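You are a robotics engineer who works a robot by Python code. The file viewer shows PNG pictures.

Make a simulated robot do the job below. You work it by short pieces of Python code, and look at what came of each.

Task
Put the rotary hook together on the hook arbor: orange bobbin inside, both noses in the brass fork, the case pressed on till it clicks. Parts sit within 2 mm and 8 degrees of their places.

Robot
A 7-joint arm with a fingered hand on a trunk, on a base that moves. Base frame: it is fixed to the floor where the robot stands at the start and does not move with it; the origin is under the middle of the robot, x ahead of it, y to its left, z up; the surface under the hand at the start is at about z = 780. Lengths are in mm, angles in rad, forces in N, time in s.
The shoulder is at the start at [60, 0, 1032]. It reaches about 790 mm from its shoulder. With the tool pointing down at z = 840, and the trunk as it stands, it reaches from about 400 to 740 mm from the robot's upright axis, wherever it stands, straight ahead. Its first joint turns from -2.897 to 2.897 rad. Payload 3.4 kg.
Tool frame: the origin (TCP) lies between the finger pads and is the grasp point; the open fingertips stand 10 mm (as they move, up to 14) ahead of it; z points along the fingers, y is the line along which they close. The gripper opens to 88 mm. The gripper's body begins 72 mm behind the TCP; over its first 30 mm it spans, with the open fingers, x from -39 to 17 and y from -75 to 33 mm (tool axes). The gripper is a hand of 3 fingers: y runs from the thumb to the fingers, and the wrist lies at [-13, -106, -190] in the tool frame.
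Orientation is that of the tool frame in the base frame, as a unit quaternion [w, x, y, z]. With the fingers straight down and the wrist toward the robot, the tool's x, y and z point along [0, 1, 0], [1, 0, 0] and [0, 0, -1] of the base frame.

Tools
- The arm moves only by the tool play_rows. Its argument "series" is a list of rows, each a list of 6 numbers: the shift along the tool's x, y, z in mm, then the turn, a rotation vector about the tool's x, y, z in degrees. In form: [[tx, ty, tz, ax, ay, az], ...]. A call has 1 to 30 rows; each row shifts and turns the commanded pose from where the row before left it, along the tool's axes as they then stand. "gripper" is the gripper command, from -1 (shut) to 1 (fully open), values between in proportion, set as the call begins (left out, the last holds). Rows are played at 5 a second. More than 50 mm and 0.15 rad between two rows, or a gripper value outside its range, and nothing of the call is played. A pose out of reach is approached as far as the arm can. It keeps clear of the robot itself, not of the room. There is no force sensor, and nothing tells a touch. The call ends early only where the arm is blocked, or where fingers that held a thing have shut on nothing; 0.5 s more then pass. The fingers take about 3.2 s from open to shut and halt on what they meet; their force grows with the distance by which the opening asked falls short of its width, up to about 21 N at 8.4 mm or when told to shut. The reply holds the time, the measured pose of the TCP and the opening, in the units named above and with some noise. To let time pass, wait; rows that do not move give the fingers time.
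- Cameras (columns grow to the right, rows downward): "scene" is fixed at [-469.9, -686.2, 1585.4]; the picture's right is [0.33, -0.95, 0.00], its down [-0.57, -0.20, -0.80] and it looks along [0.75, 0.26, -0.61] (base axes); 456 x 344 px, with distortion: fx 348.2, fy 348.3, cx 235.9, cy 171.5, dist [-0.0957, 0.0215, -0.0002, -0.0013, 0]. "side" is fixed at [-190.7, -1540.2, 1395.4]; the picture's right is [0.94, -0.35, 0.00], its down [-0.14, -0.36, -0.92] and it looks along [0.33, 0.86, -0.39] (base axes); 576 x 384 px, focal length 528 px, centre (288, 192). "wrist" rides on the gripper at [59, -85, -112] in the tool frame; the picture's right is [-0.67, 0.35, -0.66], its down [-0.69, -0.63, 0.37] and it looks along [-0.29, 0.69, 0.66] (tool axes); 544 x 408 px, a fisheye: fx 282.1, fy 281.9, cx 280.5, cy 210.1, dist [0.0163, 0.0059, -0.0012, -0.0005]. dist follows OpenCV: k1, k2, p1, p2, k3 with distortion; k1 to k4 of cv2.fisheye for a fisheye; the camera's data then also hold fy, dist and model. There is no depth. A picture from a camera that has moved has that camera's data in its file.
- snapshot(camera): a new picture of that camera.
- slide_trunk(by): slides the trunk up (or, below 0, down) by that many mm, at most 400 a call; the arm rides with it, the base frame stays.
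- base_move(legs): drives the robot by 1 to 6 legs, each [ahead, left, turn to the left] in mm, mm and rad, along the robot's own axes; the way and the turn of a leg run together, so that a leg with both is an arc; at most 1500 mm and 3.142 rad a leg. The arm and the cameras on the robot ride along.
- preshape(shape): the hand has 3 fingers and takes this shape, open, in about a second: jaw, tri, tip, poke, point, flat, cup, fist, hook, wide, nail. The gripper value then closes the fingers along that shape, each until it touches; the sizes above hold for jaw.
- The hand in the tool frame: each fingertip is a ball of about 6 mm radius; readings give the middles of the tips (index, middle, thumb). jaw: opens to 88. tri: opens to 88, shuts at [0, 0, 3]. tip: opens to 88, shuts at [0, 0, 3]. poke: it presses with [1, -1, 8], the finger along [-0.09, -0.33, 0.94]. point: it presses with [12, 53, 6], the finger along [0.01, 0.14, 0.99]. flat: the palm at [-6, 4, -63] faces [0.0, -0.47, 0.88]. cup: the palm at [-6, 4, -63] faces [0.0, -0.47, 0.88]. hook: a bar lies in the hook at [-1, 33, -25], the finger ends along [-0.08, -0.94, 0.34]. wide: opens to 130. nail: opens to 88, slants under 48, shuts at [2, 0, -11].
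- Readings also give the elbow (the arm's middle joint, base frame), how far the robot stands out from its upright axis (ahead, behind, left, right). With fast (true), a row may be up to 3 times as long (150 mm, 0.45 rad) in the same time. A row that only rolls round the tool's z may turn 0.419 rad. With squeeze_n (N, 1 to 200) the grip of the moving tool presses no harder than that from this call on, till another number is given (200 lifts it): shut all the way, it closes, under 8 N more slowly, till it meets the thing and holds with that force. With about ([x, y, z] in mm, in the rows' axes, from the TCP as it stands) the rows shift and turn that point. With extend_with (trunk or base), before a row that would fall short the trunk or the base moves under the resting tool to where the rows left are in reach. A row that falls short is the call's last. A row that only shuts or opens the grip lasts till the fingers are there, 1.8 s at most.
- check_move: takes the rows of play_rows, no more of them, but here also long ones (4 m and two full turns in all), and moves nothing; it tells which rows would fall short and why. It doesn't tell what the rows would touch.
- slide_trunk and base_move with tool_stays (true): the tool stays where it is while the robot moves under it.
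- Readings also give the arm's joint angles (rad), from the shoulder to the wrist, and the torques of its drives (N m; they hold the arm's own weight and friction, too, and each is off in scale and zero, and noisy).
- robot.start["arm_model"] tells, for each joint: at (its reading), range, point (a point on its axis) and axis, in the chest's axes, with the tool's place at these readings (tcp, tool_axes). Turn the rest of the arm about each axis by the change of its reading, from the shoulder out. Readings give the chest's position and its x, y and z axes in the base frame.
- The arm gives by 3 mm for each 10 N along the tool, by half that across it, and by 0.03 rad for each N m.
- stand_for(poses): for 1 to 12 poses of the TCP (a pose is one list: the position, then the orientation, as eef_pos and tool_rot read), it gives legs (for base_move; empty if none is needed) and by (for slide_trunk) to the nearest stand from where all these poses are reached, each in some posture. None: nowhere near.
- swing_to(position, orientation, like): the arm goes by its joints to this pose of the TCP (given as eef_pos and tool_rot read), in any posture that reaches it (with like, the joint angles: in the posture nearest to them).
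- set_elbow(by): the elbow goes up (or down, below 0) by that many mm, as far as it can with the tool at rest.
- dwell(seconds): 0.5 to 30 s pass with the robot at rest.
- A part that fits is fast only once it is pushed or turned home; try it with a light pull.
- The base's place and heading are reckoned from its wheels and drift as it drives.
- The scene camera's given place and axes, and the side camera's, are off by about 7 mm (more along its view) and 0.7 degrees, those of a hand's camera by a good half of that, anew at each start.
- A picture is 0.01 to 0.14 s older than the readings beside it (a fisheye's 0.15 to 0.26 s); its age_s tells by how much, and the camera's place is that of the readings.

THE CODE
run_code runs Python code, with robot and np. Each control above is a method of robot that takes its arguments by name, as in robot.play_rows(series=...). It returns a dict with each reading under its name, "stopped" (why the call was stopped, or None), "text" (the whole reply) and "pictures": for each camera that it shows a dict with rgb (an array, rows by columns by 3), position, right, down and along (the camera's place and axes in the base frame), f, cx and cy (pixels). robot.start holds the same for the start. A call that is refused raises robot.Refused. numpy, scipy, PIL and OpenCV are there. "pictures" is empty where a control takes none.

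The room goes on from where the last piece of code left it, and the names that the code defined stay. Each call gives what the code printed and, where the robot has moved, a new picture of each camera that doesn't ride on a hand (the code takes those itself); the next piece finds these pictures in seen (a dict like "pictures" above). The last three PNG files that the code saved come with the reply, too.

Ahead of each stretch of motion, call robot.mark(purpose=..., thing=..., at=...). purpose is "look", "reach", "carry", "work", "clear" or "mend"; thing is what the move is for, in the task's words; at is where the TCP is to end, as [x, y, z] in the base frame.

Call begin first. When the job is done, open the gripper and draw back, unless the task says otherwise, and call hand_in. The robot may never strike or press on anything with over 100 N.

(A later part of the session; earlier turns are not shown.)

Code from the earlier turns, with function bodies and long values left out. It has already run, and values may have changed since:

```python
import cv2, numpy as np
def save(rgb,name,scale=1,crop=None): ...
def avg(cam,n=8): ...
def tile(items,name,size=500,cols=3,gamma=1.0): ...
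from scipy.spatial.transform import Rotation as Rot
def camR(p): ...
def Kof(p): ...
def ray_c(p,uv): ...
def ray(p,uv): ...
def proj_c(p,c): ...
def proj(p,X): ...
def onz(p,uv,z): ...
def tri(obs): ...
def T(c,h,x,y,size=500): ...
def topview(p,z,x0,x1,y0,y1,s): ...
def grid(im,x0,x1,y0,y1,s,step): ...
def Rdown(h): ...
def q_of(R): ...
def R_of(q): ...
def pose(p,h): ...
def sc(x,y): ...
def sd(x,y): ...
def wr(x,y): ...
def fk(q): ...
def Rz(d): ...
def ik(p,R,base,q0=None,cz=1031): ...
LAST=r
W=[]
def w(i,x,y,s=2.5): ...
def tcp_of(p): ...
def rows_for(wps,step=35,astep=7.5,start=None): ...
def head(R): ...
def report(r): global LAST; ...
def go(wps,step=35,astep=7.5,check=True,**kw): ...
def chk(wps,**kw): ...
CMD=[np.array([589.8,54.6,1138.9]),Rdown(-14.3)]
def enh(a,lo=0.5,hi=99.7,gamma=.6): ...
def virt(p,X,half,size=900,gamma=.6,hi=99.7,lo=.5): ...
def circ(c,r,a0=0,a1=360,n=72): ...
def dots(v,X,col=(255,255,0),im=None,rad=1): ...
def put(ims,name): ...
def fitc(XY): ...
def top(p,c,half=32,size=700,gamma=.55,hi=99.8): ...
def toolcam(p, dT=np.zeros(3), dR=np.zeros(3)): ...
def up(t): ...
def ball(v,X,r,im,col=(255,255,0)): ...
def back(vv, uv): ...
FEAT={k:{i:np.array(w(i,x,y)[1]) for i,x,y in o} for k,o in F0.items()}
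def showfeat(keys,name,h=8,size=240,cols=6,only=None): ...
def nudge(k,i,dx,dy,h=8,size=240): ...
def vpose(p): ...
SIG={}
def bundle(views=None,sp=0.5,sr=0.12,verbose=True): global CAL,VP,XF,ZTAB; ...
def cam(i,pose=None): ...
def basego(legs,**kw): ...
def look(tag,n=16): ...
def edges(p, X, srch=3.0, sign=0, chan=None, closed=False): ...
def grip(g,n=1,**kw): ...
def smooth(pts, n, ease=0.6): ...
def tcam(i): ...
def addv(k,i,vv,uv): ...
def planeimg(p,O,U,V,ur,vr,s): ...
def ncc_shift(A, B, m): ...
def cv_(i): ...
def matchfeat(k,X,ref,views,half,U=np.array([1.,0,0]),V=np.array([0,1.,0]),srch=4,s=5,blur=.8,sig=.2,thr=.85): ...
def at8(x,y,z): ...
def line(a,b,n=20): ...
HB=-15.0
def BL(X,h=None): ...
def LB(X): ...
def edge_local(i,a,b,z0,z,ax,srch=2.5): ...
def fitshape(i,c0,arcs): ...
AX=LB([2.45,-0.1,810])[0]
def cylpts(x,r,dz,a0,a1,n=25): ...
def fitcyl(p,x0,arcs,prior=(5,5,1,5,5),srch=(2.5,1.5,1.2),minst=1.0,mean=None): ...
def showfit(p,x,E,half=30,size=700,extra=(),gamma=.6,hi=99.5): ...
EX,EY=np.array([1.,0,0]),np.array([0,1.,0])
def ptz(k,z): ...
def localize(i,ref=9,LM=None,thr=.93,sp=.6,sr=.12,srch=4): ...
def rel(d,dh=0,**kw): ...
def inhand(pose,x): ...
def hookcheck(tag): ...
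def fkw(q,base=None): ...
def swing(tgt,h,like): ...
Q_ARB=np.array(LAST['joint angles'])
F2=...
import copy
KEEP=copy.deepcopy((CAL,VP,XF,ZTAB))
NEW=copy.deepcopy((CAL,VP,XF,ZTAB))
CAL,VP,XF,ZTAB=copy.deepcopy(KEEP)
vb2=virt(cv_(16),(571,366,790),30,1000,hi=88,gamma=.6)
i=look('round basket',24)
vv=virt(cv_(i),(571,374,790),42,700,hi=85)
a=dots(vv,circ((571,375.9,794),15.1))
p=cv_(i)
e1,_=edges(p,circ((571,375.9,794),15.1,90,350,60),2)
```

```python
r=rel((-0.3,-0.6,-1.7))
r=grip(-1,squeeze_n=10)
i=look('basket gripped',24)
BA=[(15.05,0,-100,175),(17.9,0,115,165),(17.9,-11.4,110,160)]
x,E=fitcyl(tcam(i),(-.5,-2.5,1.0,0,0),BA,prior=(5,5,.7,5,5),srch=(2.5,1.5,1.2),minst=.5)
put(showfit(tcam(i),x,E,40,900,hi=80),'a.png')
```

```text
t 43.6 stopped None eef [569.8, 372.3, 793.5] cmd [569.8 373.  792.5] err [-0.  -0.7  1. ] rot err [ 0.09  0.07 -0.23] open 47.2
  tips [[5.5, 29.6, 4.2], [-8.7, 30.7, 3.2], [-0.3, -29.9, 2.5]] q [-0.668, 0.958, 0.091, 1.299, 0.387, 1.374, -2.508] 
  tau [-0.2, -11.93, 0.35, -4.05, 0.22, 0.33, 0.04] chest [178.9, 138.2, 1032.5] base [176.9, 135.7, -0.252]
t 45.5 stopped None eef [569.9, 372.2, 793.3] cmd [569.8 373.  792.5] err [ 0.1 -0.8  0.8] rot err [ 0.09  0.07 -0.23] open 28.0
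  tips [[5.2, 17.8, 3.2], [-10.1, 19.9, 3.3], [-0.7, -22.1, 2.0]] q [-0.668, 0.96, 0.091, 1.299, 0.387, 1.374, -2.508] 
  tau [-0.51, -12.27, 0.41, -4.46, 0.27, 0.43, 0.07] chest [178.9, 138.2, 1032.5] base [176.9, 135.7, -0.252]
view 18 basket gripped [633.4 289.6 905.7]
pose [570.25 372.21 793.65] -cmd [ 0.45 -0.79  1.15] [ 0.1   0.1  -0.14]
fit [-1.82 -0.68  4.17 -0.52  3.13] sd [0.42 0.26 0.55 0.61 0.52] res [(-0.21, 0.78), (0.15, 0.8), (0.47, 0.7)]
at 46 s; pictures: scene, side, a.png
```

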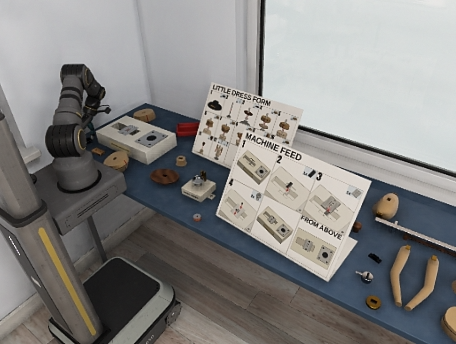

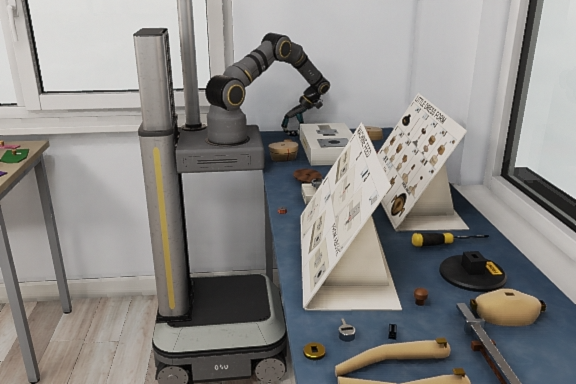

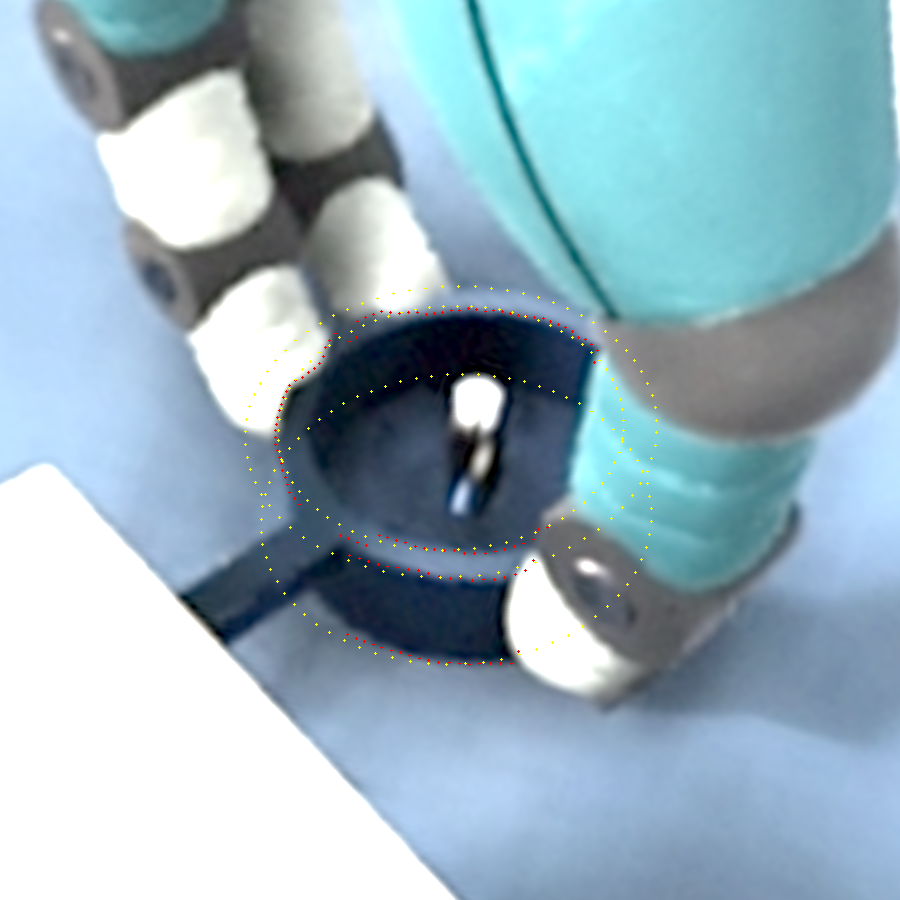

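```python
# sign of the edge across increasing radius
p=tcam(17); 
for sg in (1,-1):
    e,st=edges(p,circ((0.2,-1.8,-1),15.05,110,160,10),2,sign=sg); print(sg,st.mean(),np.linalg.norm(onz(p,e,-1)[:,:2]-[.2,-1.8],axis=1).mean())
uv=proj(p,circ((0,0,0),15,110,160,10)); tg=np.gradient(uv,axis=0); nr=np.c_[-tg[:,1],tg[:,0]]; SG=np.sign(((uv-proj(p,(0,0,0)))*nr).sum()); print('outward sign',SG)
BA=[(15.05,0,-75,-20,SG),(15.05,0,60,160,SG),(17.9,0,115,155,-SG),(17.9,-11.4,105,145,SG)]
x,E=fitcyl(tcam(18),(-1.5,-4.3,.4,0,0),BA,prior=(5,5,.4,5,5),srch=(2.5,1.5,1.2),minst=.4); a=showfit(tcam(18),x,E,40,750,hi=80)
robot.mark(purpose='carry',thing='black basket of the rotary hook',at=[411,-247,842])
r=go([(CMD[0]+[0,0,12],CMD[1],6),((568,372,860),162,16),((566,364,930),162,20)])
i=look('basket lifted',24)
x,E=fitcyl(tcam(i),x,BA,prior=(5,5,.4,5,5),srch=(2.5,1.5,1.2),minst=.4); put([a,showfit(tcam(i),x,E,40,750,hi=80)],'a.png'); XB=x.copy()
```

```text
1 5.350546220213938 15.057003518250408
-1 0.15372354708250668 14.037794573600337
outward sign 1.0
fit [-2.05 -3.52  2.02  0.93  1.15] sd [0.33 0.21 0.44 0.54 0.57] res [(-0.06, 0.13), (-0.13, 0.33), (0.29, 0.19), (-0.1, 0.14)]
t 48.2 stopped None eef [564.7, 362.4, 928.3] cmd [566. 364. 930.] err [-1.3 -1.6 -1.7] rot err [ 0.09  0.07 -0.23] open 27.2
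  tips [[5.6, 18.2, 2.5], [-9.0, 19.6, 3.3], [-0.7, -22.1, 2.0]] q [-0.66, 0.663, 0.084, 1.332, 0.401, 1.618, -2.414] 
  tau [-0.5, -11.68, 0.45, -4.73, 0.32, 0.49, 0.11] chest [178.8, 138.2, 1032.2] base [176.9, 135.7, -0.252]
view 19 basket lifted [ 624.6  280.6 1041. ]
pose [563.31 362.74 928.7 ] -cmd [-2.69 -1.26 -1.3 ] [ 0.04  0.09 -0.18]
fit [-4.36 -1.65  6.39 -1.07 -0.28] sd [0.31 0.2  0.4  0.57 0.62] res [(-0.1, 0.23), (-0.16, 0.36), (0.48, 0.51), (-0.12, 0.16)]
at 48 s; pictures: scene, side, a.png
```

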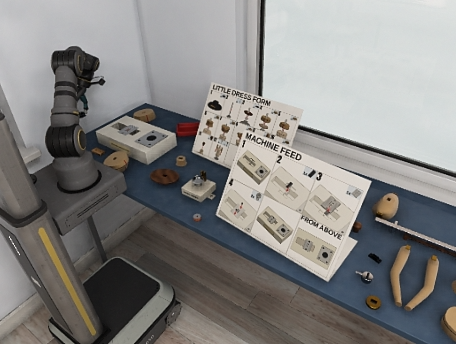

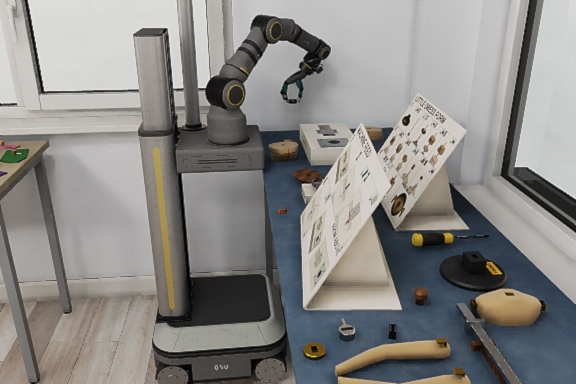

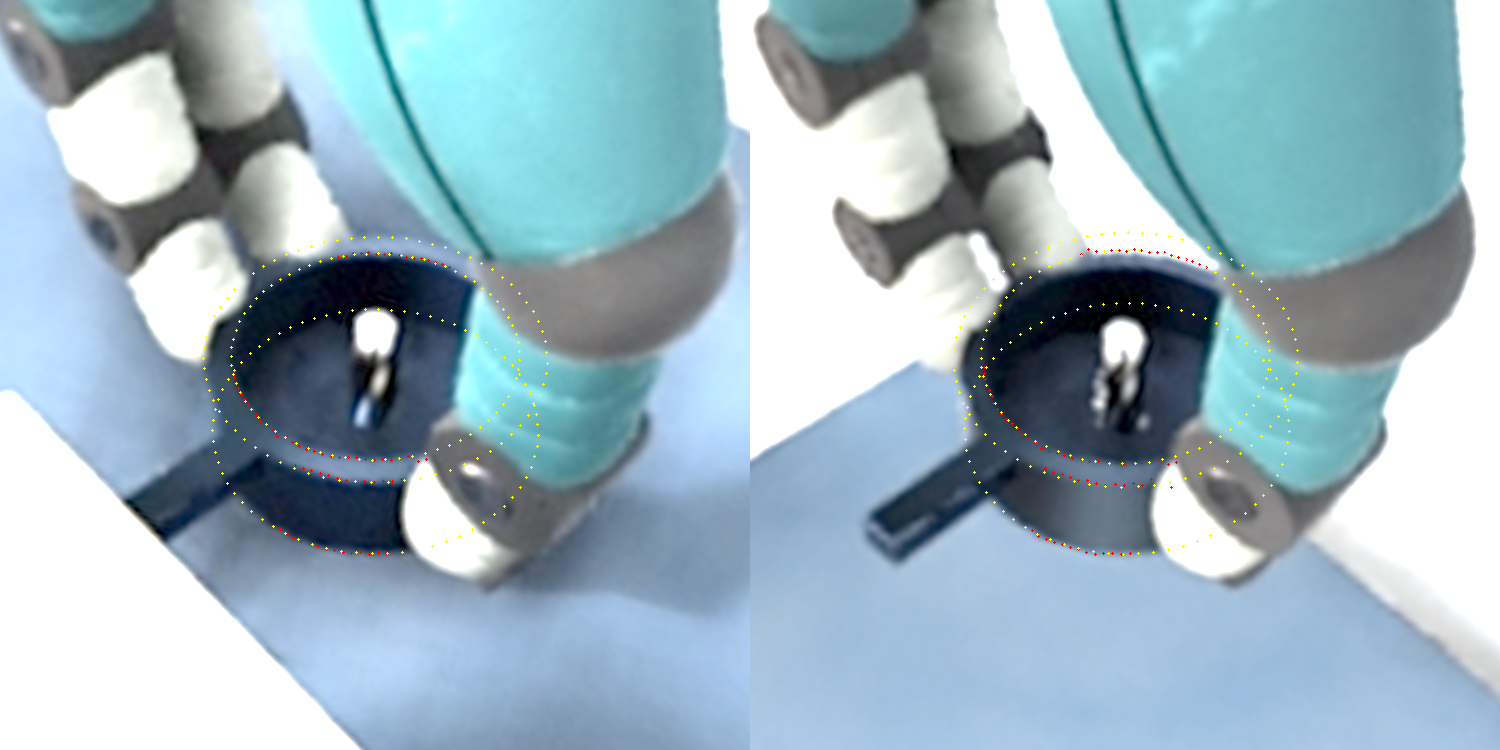

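```python
r=swing((412,-240,925),-111,Q_ARB+[0,.08,0,-.03,0,0,.07])
r=go([((412,-247.5,885),-111)],step=10)
i=look('basket over hook',24); ps=localize(i); save(W[i]['rgb'],'wrist.png',2.5)
BA=[(15.05,0,-65,30,SG),(15.05,0,60,160,SG),(17.9,0,115,155,0),(17.9,-11.4,105,145,SG)]
x,E=fitcyl(tcam(i),(-1.1,-3.9,.2,0,0),BA,prior=(5,5,.4,5,5),srch=(1.3,1.2),minst=.4); put(showfit(tcam(i),x,E,50,1000,hi=70),'a.png'); XB=x.copy()
```

```text
Traceback (most recent call last):
  File "code46", line 2, in <module>
    r=swing((412,-240,925),-111,Q_ARB+[0,.08,0,-.03,0,0,.07])
  File "code40", line 3, in swing
    r=robot.swing_to(position=[float(a) for a in tgt],orientation=q_of(Rdown(h)),like=[float(a) for a in like]); CMD[0]=np.array(tgt,float); CMD[1]=Rdown(h); report(r); print('elbow',r['elbow']); return r
Refused: it found no way there; nothing moved
at 48 s; pictures: scene, side
```

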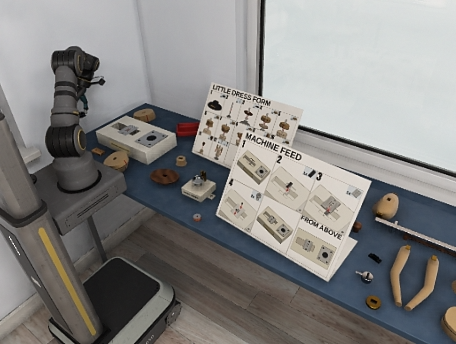

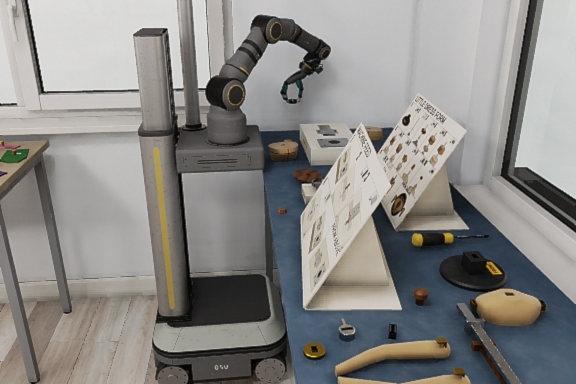

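```python
try:
    r=swing((415,-225,935),-105,Q_ARB)
except robot.Refused as e:
    print('refused',e)
    q0=np.array(LAST['joint angles']); wp=[]
    for s in np.linspace(0,1,30)[1:]:
        t,R,J=fkw(q0+(Q_ARB-q0)*s); U_,S_,V_=np.linalg.svd(R); wp.append((t+[0,0,50*np.sin(np.pi*s)],U_@V_,400))
    chk(wp,astep=30)
    chk([((600,150,970),50),((415,-225,935),-105)],astep=10)
```

```text
refused it found no way there; nothing moved
29 every row is in reach
fingertips at the last pose, as now bent (base frame): [[417.0, -245.0, 932.0], [402.0, -243.0, 932.0], [422.0, -205.0, 933.0]]
28 every row is in reach
fingertips at the last pose, as now bent (base frame): [[416.0, -245.0, 932.0], [401.0, -243.0, 932.0], [420.0, -204.0, 933.0]]
at 48 s; pictures: scene, side
```

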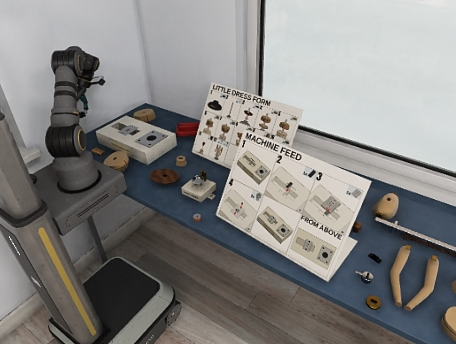

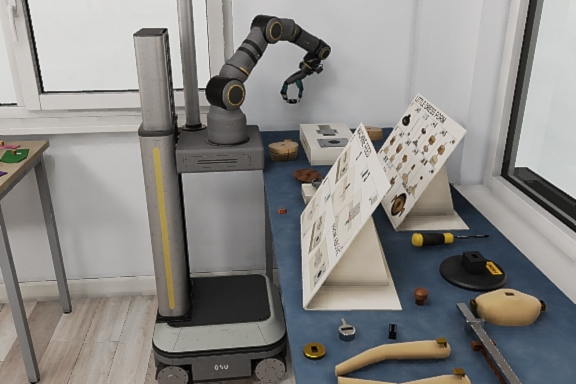

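```python
wp=smooth([(570,290,985,115),(560,110,1015,25)],23,ease=.3)
r=go(wp,astep=8.5); print('elbow',r['elbow'])
if r['stopped'] is None and r['elbow'][2]>1150:
    wp=smooth([(490,-90,990,-50),(413,-238,930,-111)],23,ease=.3)
    r=go(wp+[((412,-247.5,885),-111,8)],astep=8.5); print('elbow',r['elbow'])
    i=look('basket over hook',24); ps=localize(i); save(W[i]['rgb'],'wrist.png',2.5)
    BA=[(15.05,0,-65,30,SG),(15.05,0,60,160,SG),(17.9,0,115,155,0),(17.9,-11.4,105,145,SG)]
    x,E=fitcyl(tcam(i),(-1.1,-3.9,.2,0,0),BA,prior=(5,5,.4,5,5),srch=(1.3,1.2),minst=.4); put(showfit(tcam(i),x,E,50,1000,hi=70),'a.png'); XB=x.copy()
```

```text
max step 14.98888544845079 7.736740720379515
t 54.1 stopped None eef [557.9, 108.8, 1015.5] cmd [ 560.  110. 1015.] err [-2.1 -1.2  0.5] rot err [-0.22 -0.13  0.  ] open 27.3
  tips [[5.6, 18.2, 2.5], [-9.0, 19.6, 3.3], [0.5, -21.3, 1.6]] q [-0.18, -0.37, -0.183, 2.306, 0.496, 0.74, -0.984] 
  tau [-0.77, -3.03, 0.05, -6.08, 0.39, -0.28, 0.02] chest [177.1, 137.8, 1030.9] base [176.9, 135.7, -0.252]
elbow [174.1, 118.0, 1287.0]
max step 21.623858229400852 7.6826125012827475
t 60.3 stopped None eef [412.8, -248.2, 885.5] cmd [ 412.  -247.5  885. ] err [ 0.8 -0.7  0.5] rot err [-0.15 -0.2   0.27] open 28.4
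  tips [[5.1, 17.5, 3.8], [-9.0, 19.6, 3.3], [0.5, -21.3, 1.6]] q [1.347, 0.307, 0.724, 2.145, -1.22, 0.791, 1.927] 
  tau [-0.88, -6.72, 0.73, -4.44, -0.4, 0.11, 0.1] chest [177.3, 137.9, 1030.4] base [176.9, 135.7, -0.252]
elbow [256.6, 17.8, 1273.8]
view 20 basket over hook [ 496.4 -188.1  999.3]
pose [ 412.24 -247.66  886.3 ] -cmd [ 0.24 -0.16  1.3 ] [-0.17 -0.23  0.29]
localized [ 410.75 -247.36  887.23] head -110.76 z axis [  0.24  -0.2  -57.3 ] corr [-1.49  0.29  0.94 -0.03 -0.01 -0.05] marks [0, 1, 2, 3, 4, 5, 6, 7, 8, 9, 10, 11] res px [0.1 0.1 0.2 0.  0.1 0.1 0.1 0.1 0.1 0.1 0.  0.1]
fit [-0.91 -4.14  0.48  1.98 -0.21] sd [0.3  0.19 0.39 0.5  0.42] res [(-0.11, 0.4), (-0.27, 0.7), (0.17, 0.3), (-0.11, 0.52)]
at 60 s; pictures: scene, side, wrist.png, a.png
```

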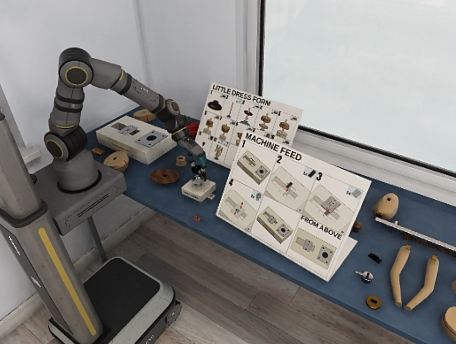

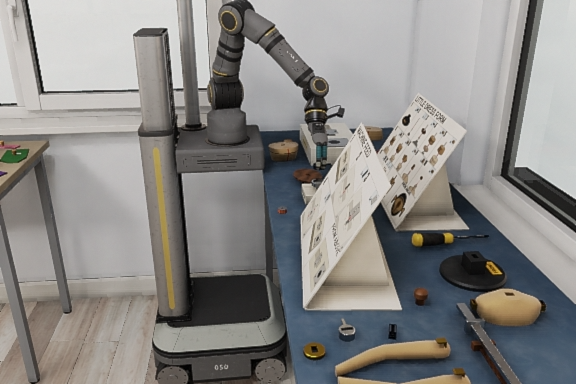

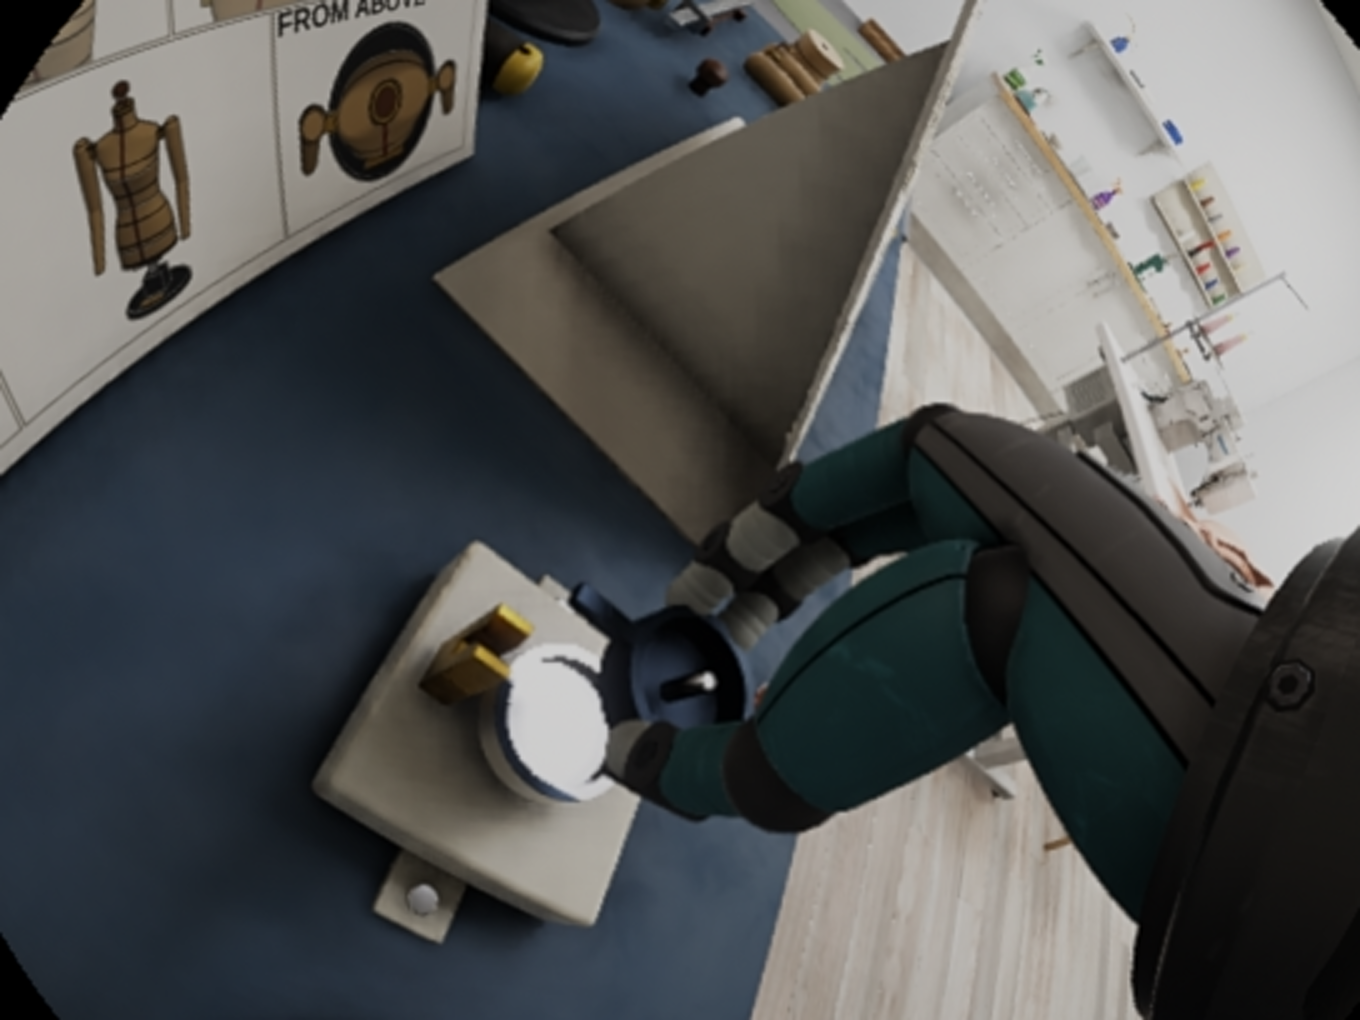

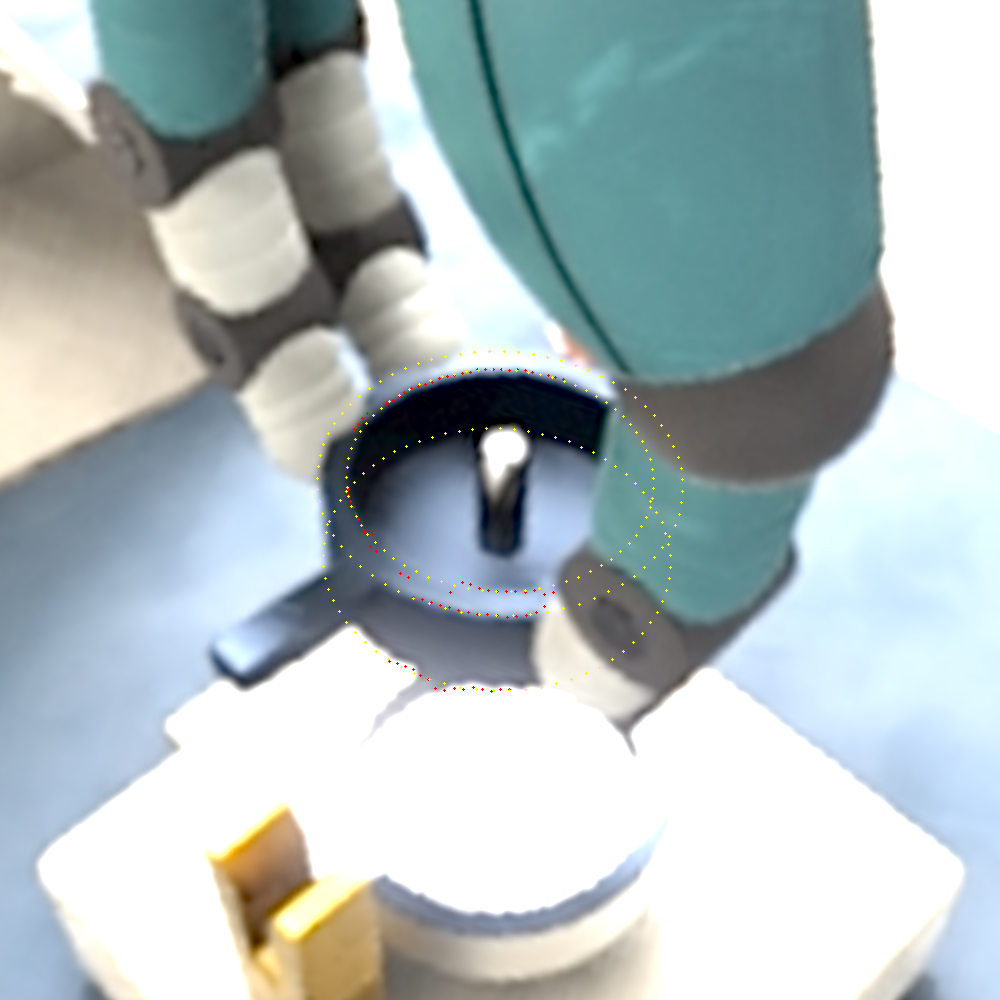

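```python
def boxw(x0,x1,y0,y1,z0,z1,n=12):
    C=np.array([[x,y,z] for x in (x0,x1) for y in (y0,y1) for z in (z0,z1)]); out=[]
    for a in range(8):
        for b in range(a+1,8):
            if bin(a^b).count('1')==1: out.append(line(C[a],C[b],max(3,int(np.linalg.norm(C[a]-C[b])*1.2))))
    return np.vstack(out)
def place(x,ang,X): return X@Rz(ang).T@Rot.from_rotvec([x[3],x[4],0],degrees=True).as_matrix().T+x[:3]
def nosepic(p,x,ang,box,size=520,half=17,hi=97,gamma=.6):
    vt=virt(p,place(x,ang,np.array([[26,0,-1.]]))[0],half,size,hi=hi,gamma=gamma); return dots(vt,place(x,ang,box))
NB=boxw(18,34,-3,3,-2.5,0)
a=[nosepic(cv_(16),np.array([570.87,375.94,794,0,0]),-102,NB,hi=80),nosepic(tcam(19),np.array([-1.1,-3.9,.0,0,0]),98,NB,hi=90),nosepic(tcam(20),np.array([-.9,-4.1,.3,0,0]),96,NB)]
FK=np.vstack([boxw(27,37,3.7,7,0,40),boxw(27,37,-7,-3.7,0,40)])
b=[]
for j in (13,14,20):
    vt=virt(cv_(j),AX+Rz(HB)@[32,0,23],24,520,gamma=.8); b.append(dots(vt,FK@Rz(HB).T+AX,(0,0,255)))
put(np.vstack([np.hstack(a),np.hstack(b)]),'a.png')
```

```text
at 60 s; pictures: a.png
```

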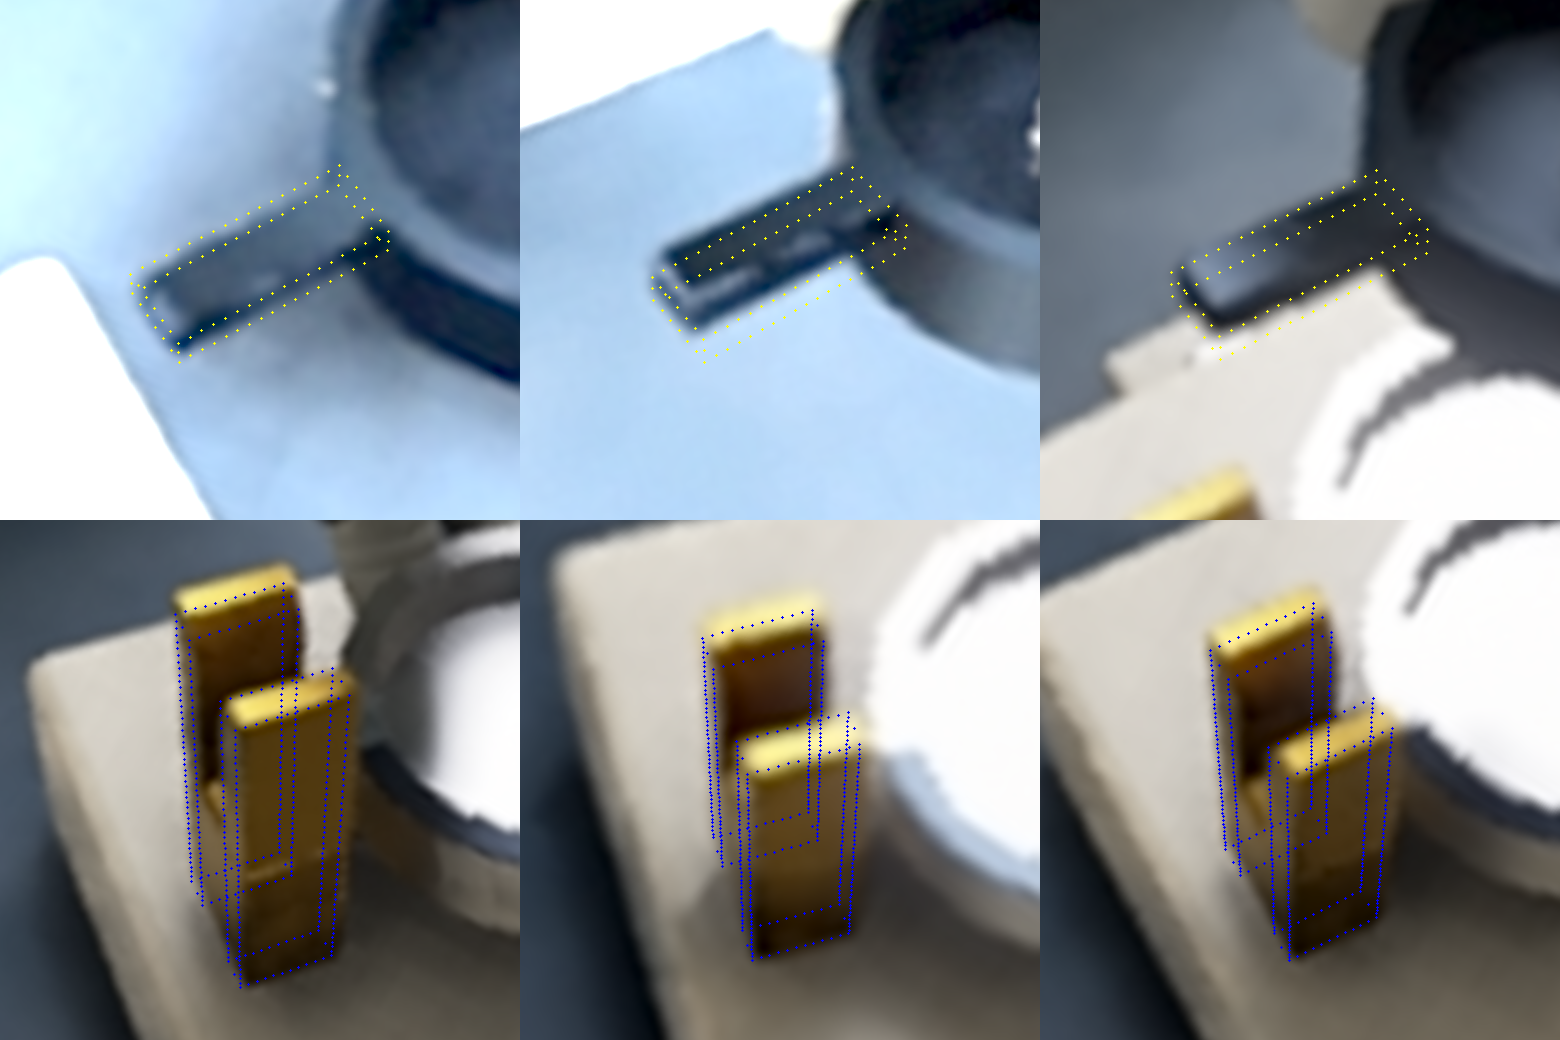

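```python
HC=np.array([407.4,-245.7,833])
def basketcheck(tag,srch=(1.3,1.2)):
    global XB
    i=look(tag,20); ps=localize(i)
    x,E=fitcyl(tcam(i),(-1.0,-4.0,.3,0,0),BA,prior=(5,5,.4,5,5),srch=srch,minst=.4); XB=x; print('basket centre',inhand(ps,x),'off',inhand(ps,x)-HC)
    vv=virt(cv_(i),HC+[8,-2,8],42,750,gamma=.55,hi=90); put([vv['rgb'],showfit(tcam(i),x,E,32,750,hi=70)],'a.png')
r=go([(CMD[0]+[0,-.5,-22],Rz(.7)@CMD[1],7),(CMD[0]+[0,-.5,-31],Rz(.7)@CMD[1],3)])
basketcheck('basket over fork')
```

```text
t 62.1 stopped None eef [411.2, -248.6, 854.8] cmd [ 412. -248.  854.] err [-0.8 -0.6  0.8] rot err [-0.13 -0.09  0.02] open 28.4
  tips [[5.1, 17.5, 3.8], [-9.0, 19.6, 3.3], [0.5, -21.3, 1.6]] q [1.295, 0.398, 0.665, 2.154, -1.356, 0.777, 2.051] 
  tau [-0.88, -7.34, 0.95, -4.14, -0.37, 0.2, 0.11] chest [177.3, 137.9, 1030.4] base [176.9, 135.7, -0.252]
view 21 basket over fork [ 495.  -190.6  968.1]
pose [ 411.08 -249.57  855.34] -cmd [-0.92 -1.57  1.34] [-0.16 -0.19  0.12]
localized [ 411.03 -249.4   856.39] head -110.22 z axis [  0.21  -0.2  -57.3 ] corr [-0.05  0.17  1.05 -0.04 -0.02 -0.05] marks [0, 1, 2, 3, 4, 5, 6, 7, 8, 9, 10, 11] res px [0.1 0.2 0.1 0.1 0.2 0.3 0.1 0.  0.  0.1 0.2 0.1]
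fit [-0.54 -3.72  0.34 -0.39  1.14] sd [0.28 0.17 0.34 0.56 0.41] res [(-0.12, 0.36), (-0.17, 0.86), (0.56, 0.51), (-0.05, 0.46)]
basket centre [ 407.73 -247.6   856.7 ] off [ 0.33 -1.9  23.7 ]
at 62 s; pictures: scene, side, a.png
```

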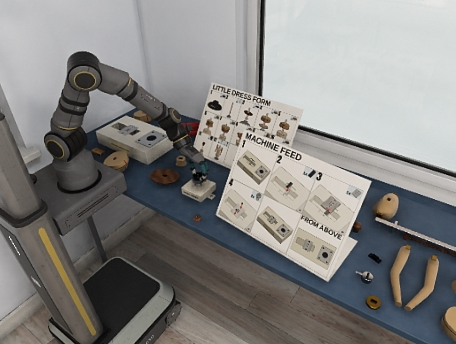

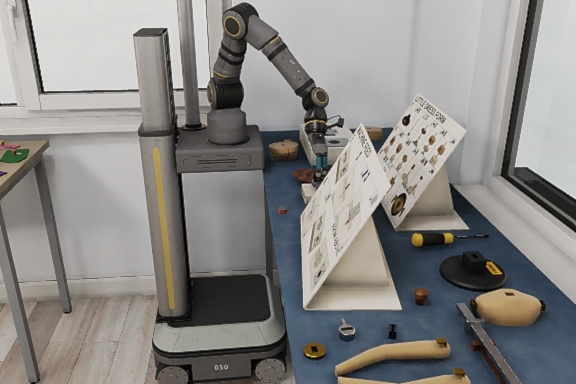

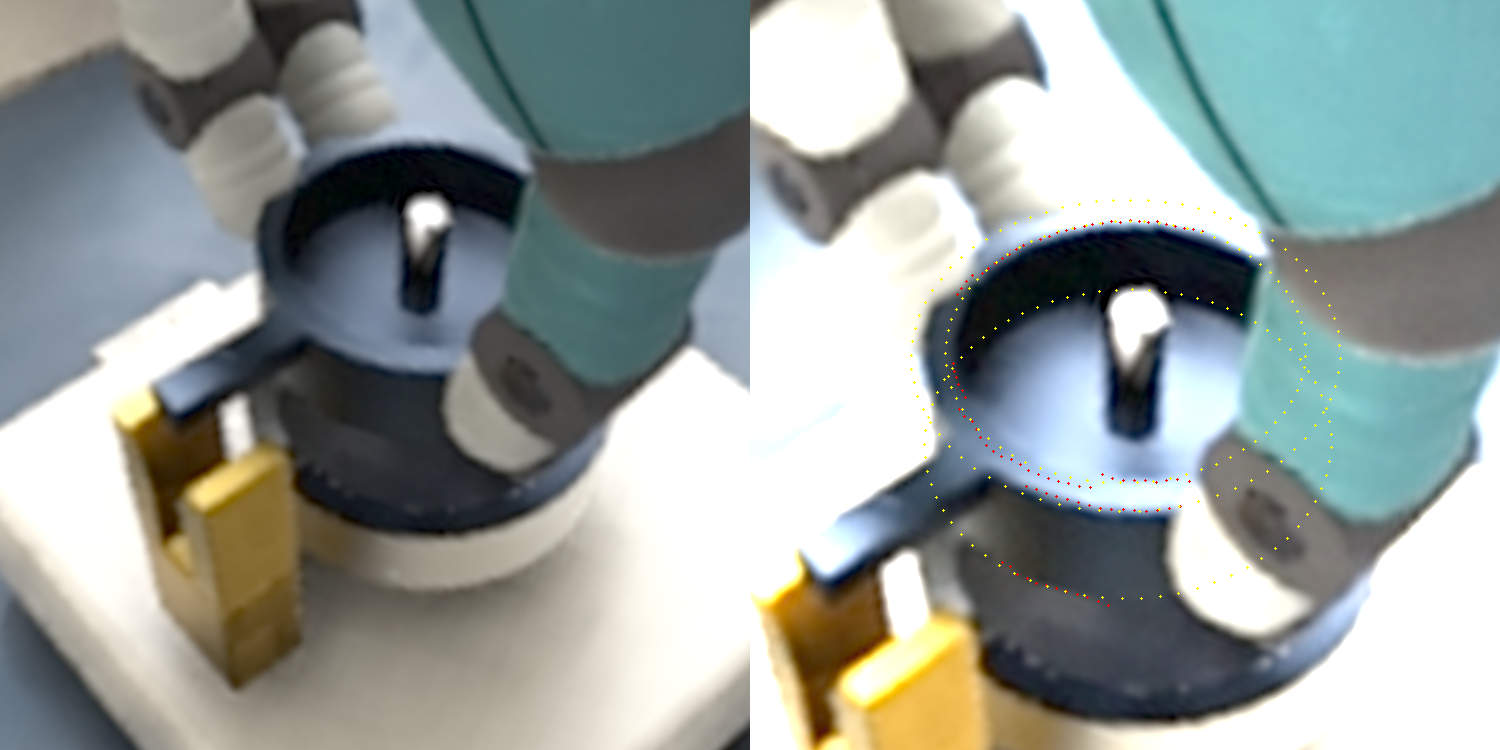

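```python
def handshift(i,ref,pts,half=5):
    out=[]
    for X in pts:
        h=half+4; g=lambda j: cv2.GaussianBlur(planeimg(tcam(j),np.array(X,float),EX,EY,(-h,h),(-h,h),5)[0].mean(2),(0,0),2)
        d,mx=ncc_shift(g(ref),g(i),20); out.append((None if d is None else (d/5).round(2).tolist(),round(mx,2)))
    print('shift in hand',[(None if a is None else np.round(a,2),b) for a,b in out])
XB0=np.array([-.9,-4.1,.3,0,0]); BP=[(-.9,-4.1,4),(-4,27,0),(8,-15,0)]
def basketcheck(tag):
    i=look(tag,20); ps=localize(i); handshift(i,20,BP); print('basket off',inhand(ps,XB0)-HC)
    vv=virt(cv_(i),HC+[8,-2,8],42,900,gamma=.55,hi=90); put(vv['rgb'],'a.png')
r=go([(CMD[0]+[-.1,1.5,-2],CMD[1]),(CMD[0]+[-.1,1.5,-8],CMD[1])],step=2.6)
basketcheck('basket at rim')
```

```text
t 63.5 stopped None eef [411.0, -247.1, 846.3] cmd [ 411.9 -246.5  846. ] err [-0.9 -0.6  0.3] rot err [-0.15 -0.21  0.02] open 27.5
  tips [[5.1, 17.5, 3.8], [-9.0, 19.6, 3.3], [-1.3, -22.2, 2.2]] q [1.278, 0.419, 0.651, 2.161, -1.391, 0.775, 2.093] 
  tau [-0.72, -7.4, 1.38, -3.76, -0.19, 0.16, 0.05] chest [177.3, 137.8, 1030.4] base [176.9, 135.7, -0.252]
view 22 basket at rim [ 495.6 -187.6  960.3]
pose [ 411.24 -247.27  847.19] -cmd [-0.66 -0.77  1.19] [-0.17 -0.24  0.08]
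localized [ 411.09 -247.53  847.4 ] head -110.22 z axis [  0.23  -0.2  -57.3 ] corr [-0.15 -0.26  0.21 -0.03  0.01 -0.  ] marks [0, 1, 2, 3, 4, 5, 6, 7, 9, 10, 11] res px [0.2 0.1 0.2 0.1 0.2 0.4 0.  0.  0.  0.  0. ]
shift in hand [(array([ 0.13, -0.6 ]), 0.98), (array([ 1.43, -0.19]), 0.69), (array([-0.42, -0.96]), 0.99)]
basket off [ 0.15  0.43 14.68]
at 64 s; pictures: scene, side, a.png
```

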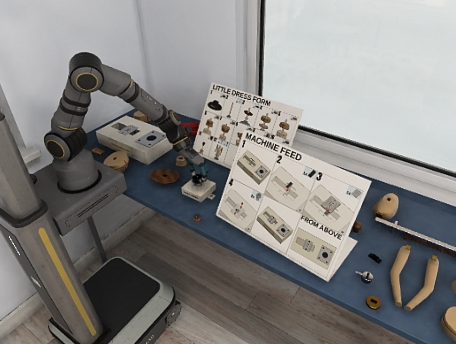

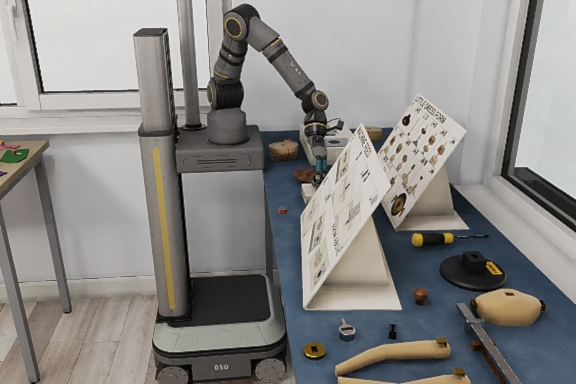

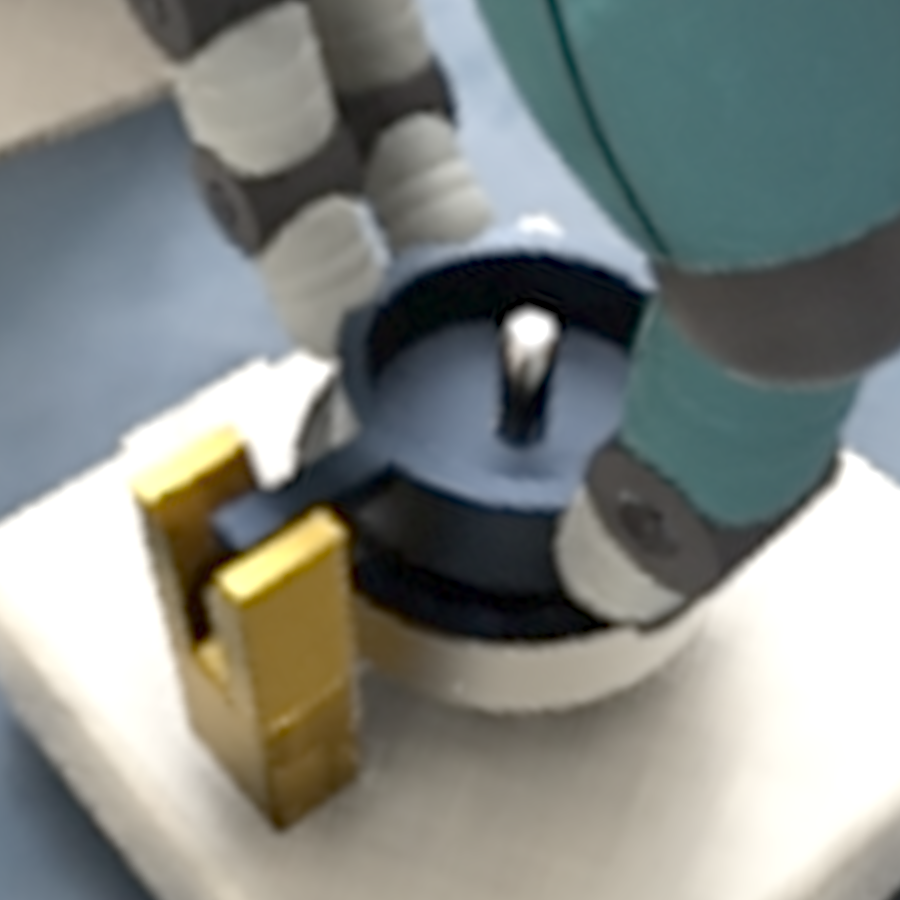

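```python
r=go([(CMD[0]+[.4,-.6,-.7],CMD[1]),(CMD[0]+[.4,-.6,-5.6],CMD[1])],step=1.7)
basketcheck('basket in')
```

```text
t 64.7 stopped None eef [411.3, -247.4, 841.7] cmd [ 412.3 -247.1  840.4] err [-1.  -0.3  1.3] rot err [-0.25 -0.07  0.02] open 27.6
  tips [[5.1, 17.5, 3.8], [-9.0, 19.6, 3.3], [0.8, -21.9, 1.6]] q [1.269, 0.435, 0.641, 2.159, -1.412, 0.775, 2.11] 
  tau [-0.82, -7.14, 1.16, -3.36, -0.12, 0.13, 0.08] chest [177.3, 138.0, 1030.5] base [176.9, 135.7, -0.252]
view 23 basket in [ 494.9 -188.9  955.4]
pose [ 410.94 -248.1   842.53] -cmd [-1.36 -1.    2.13] [-0.25 -0.13  0.07]
localized [ 411.41 -248.24  843.09] head -110.22 z axis [  0.18  -0.21 -57.3 ] corr [ 0.47 -0.14  0.56  0.03 -0.05  0.01] marks [0, 1, 2, 3, 4, 5, 6, 7, 9, 10, 11] res px [0.1 0.2 0.2 0.2 0.1 0.2 0.1 1.1 0.  0.2 0.2]
shift in hand [(array([ 0.13, -0.48]), 0.98), (None, 0.62), (array([ 0.72, -1.55]), 0.93)]
basket off [ 0.47 -0.28 10.37]
at 65 s; pictures: scene, side, a.png
```

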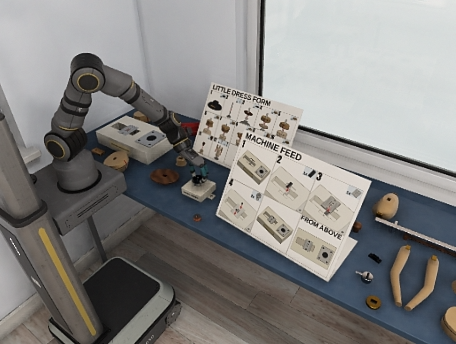

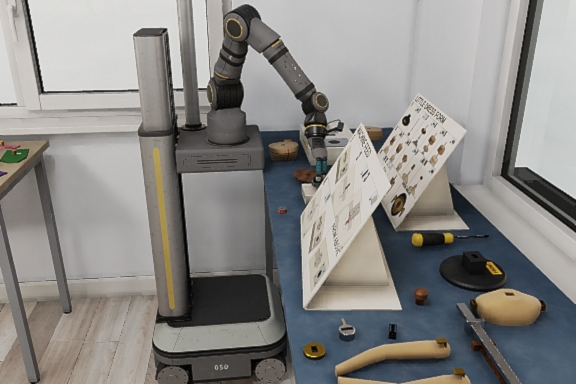

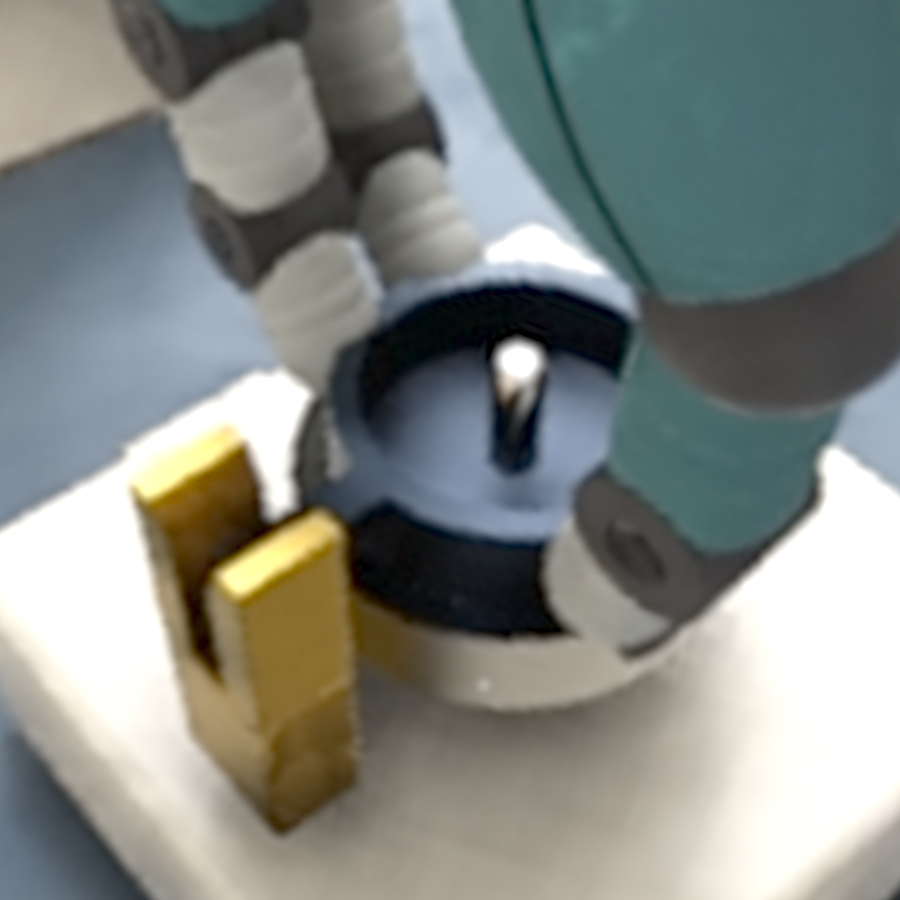

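```python
robot.mark(purpose='clear',thing='black basket of the rotary hook',at=[400,-245,890])
r=grip(-0.02)
i=look('basket released',20); ps=localize(i)
vv=virt(cv_(i),HC+[8,-2,8],42,750,gamma=.55,hi=90)
BW=[(15.05,0,-175,-80,SG),(17.9,0,5,50,0)]
x,E=fitcyl(cv_(i),np.r_[HC[:2],838.5,0,0],BW,prior=(.4,.4,5,1,1),srch=(3,1.5,1.2),minst=.4)
put([vv['rgb'],showfit(cv_(i),x,E,32,750,hi=80)],'a.png')
```

```text
t 66.1 stopped None eef [411.9, -247.2, 841.3] cmd [ 412.3 -247.1  840.4] err [-0.4 -0.1  0.9] rot err [-0.13 -0.09  0.02] open 42.8
  tips [[4.5, 26.3, 2.5], [-8.3, 27.8, 2.9], [-0.3, -29.5, 3.3]] q [1.269, 0.435, 0.641, 2.161, -1.412, 0.773, 2.112] 
  tau [-0.5, -8.23, 1.15, -3.95, -0.27, 0.2, 0.07] chest [177.3, 137.9, 1030.4] base [176.9, 135.7, -0.252]
view 24 basket released [ 495.  -187.1  954. ]
pose [ 411.35 -247.    841.53] -cmd [-0.95  0.1   1.13] [-0.15 -0.19  0.04]
localized [ 411.25 -247.62  842.31] head -110.21 z axis [  0.19  -0.17 -57.3 ] corr [-0.1  -0.62  0.78 -0.01 -0.    0.05] marks [0, 1, 2, 3, 4, 5, 6, 9, 10, 11] res px [0.3 0.2 0.1 0.2 0.1 0.2 0.  0.  0.  0. ]
fit [ 408.31 -246.89  838.97   -7.81   -1.24] sd [1.08 0.79 1.5  1.18 0.91] res [(-0.06, 0.69), (0.02, 0.29)]
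at 66 s; pictures: scene, side, a.png
```

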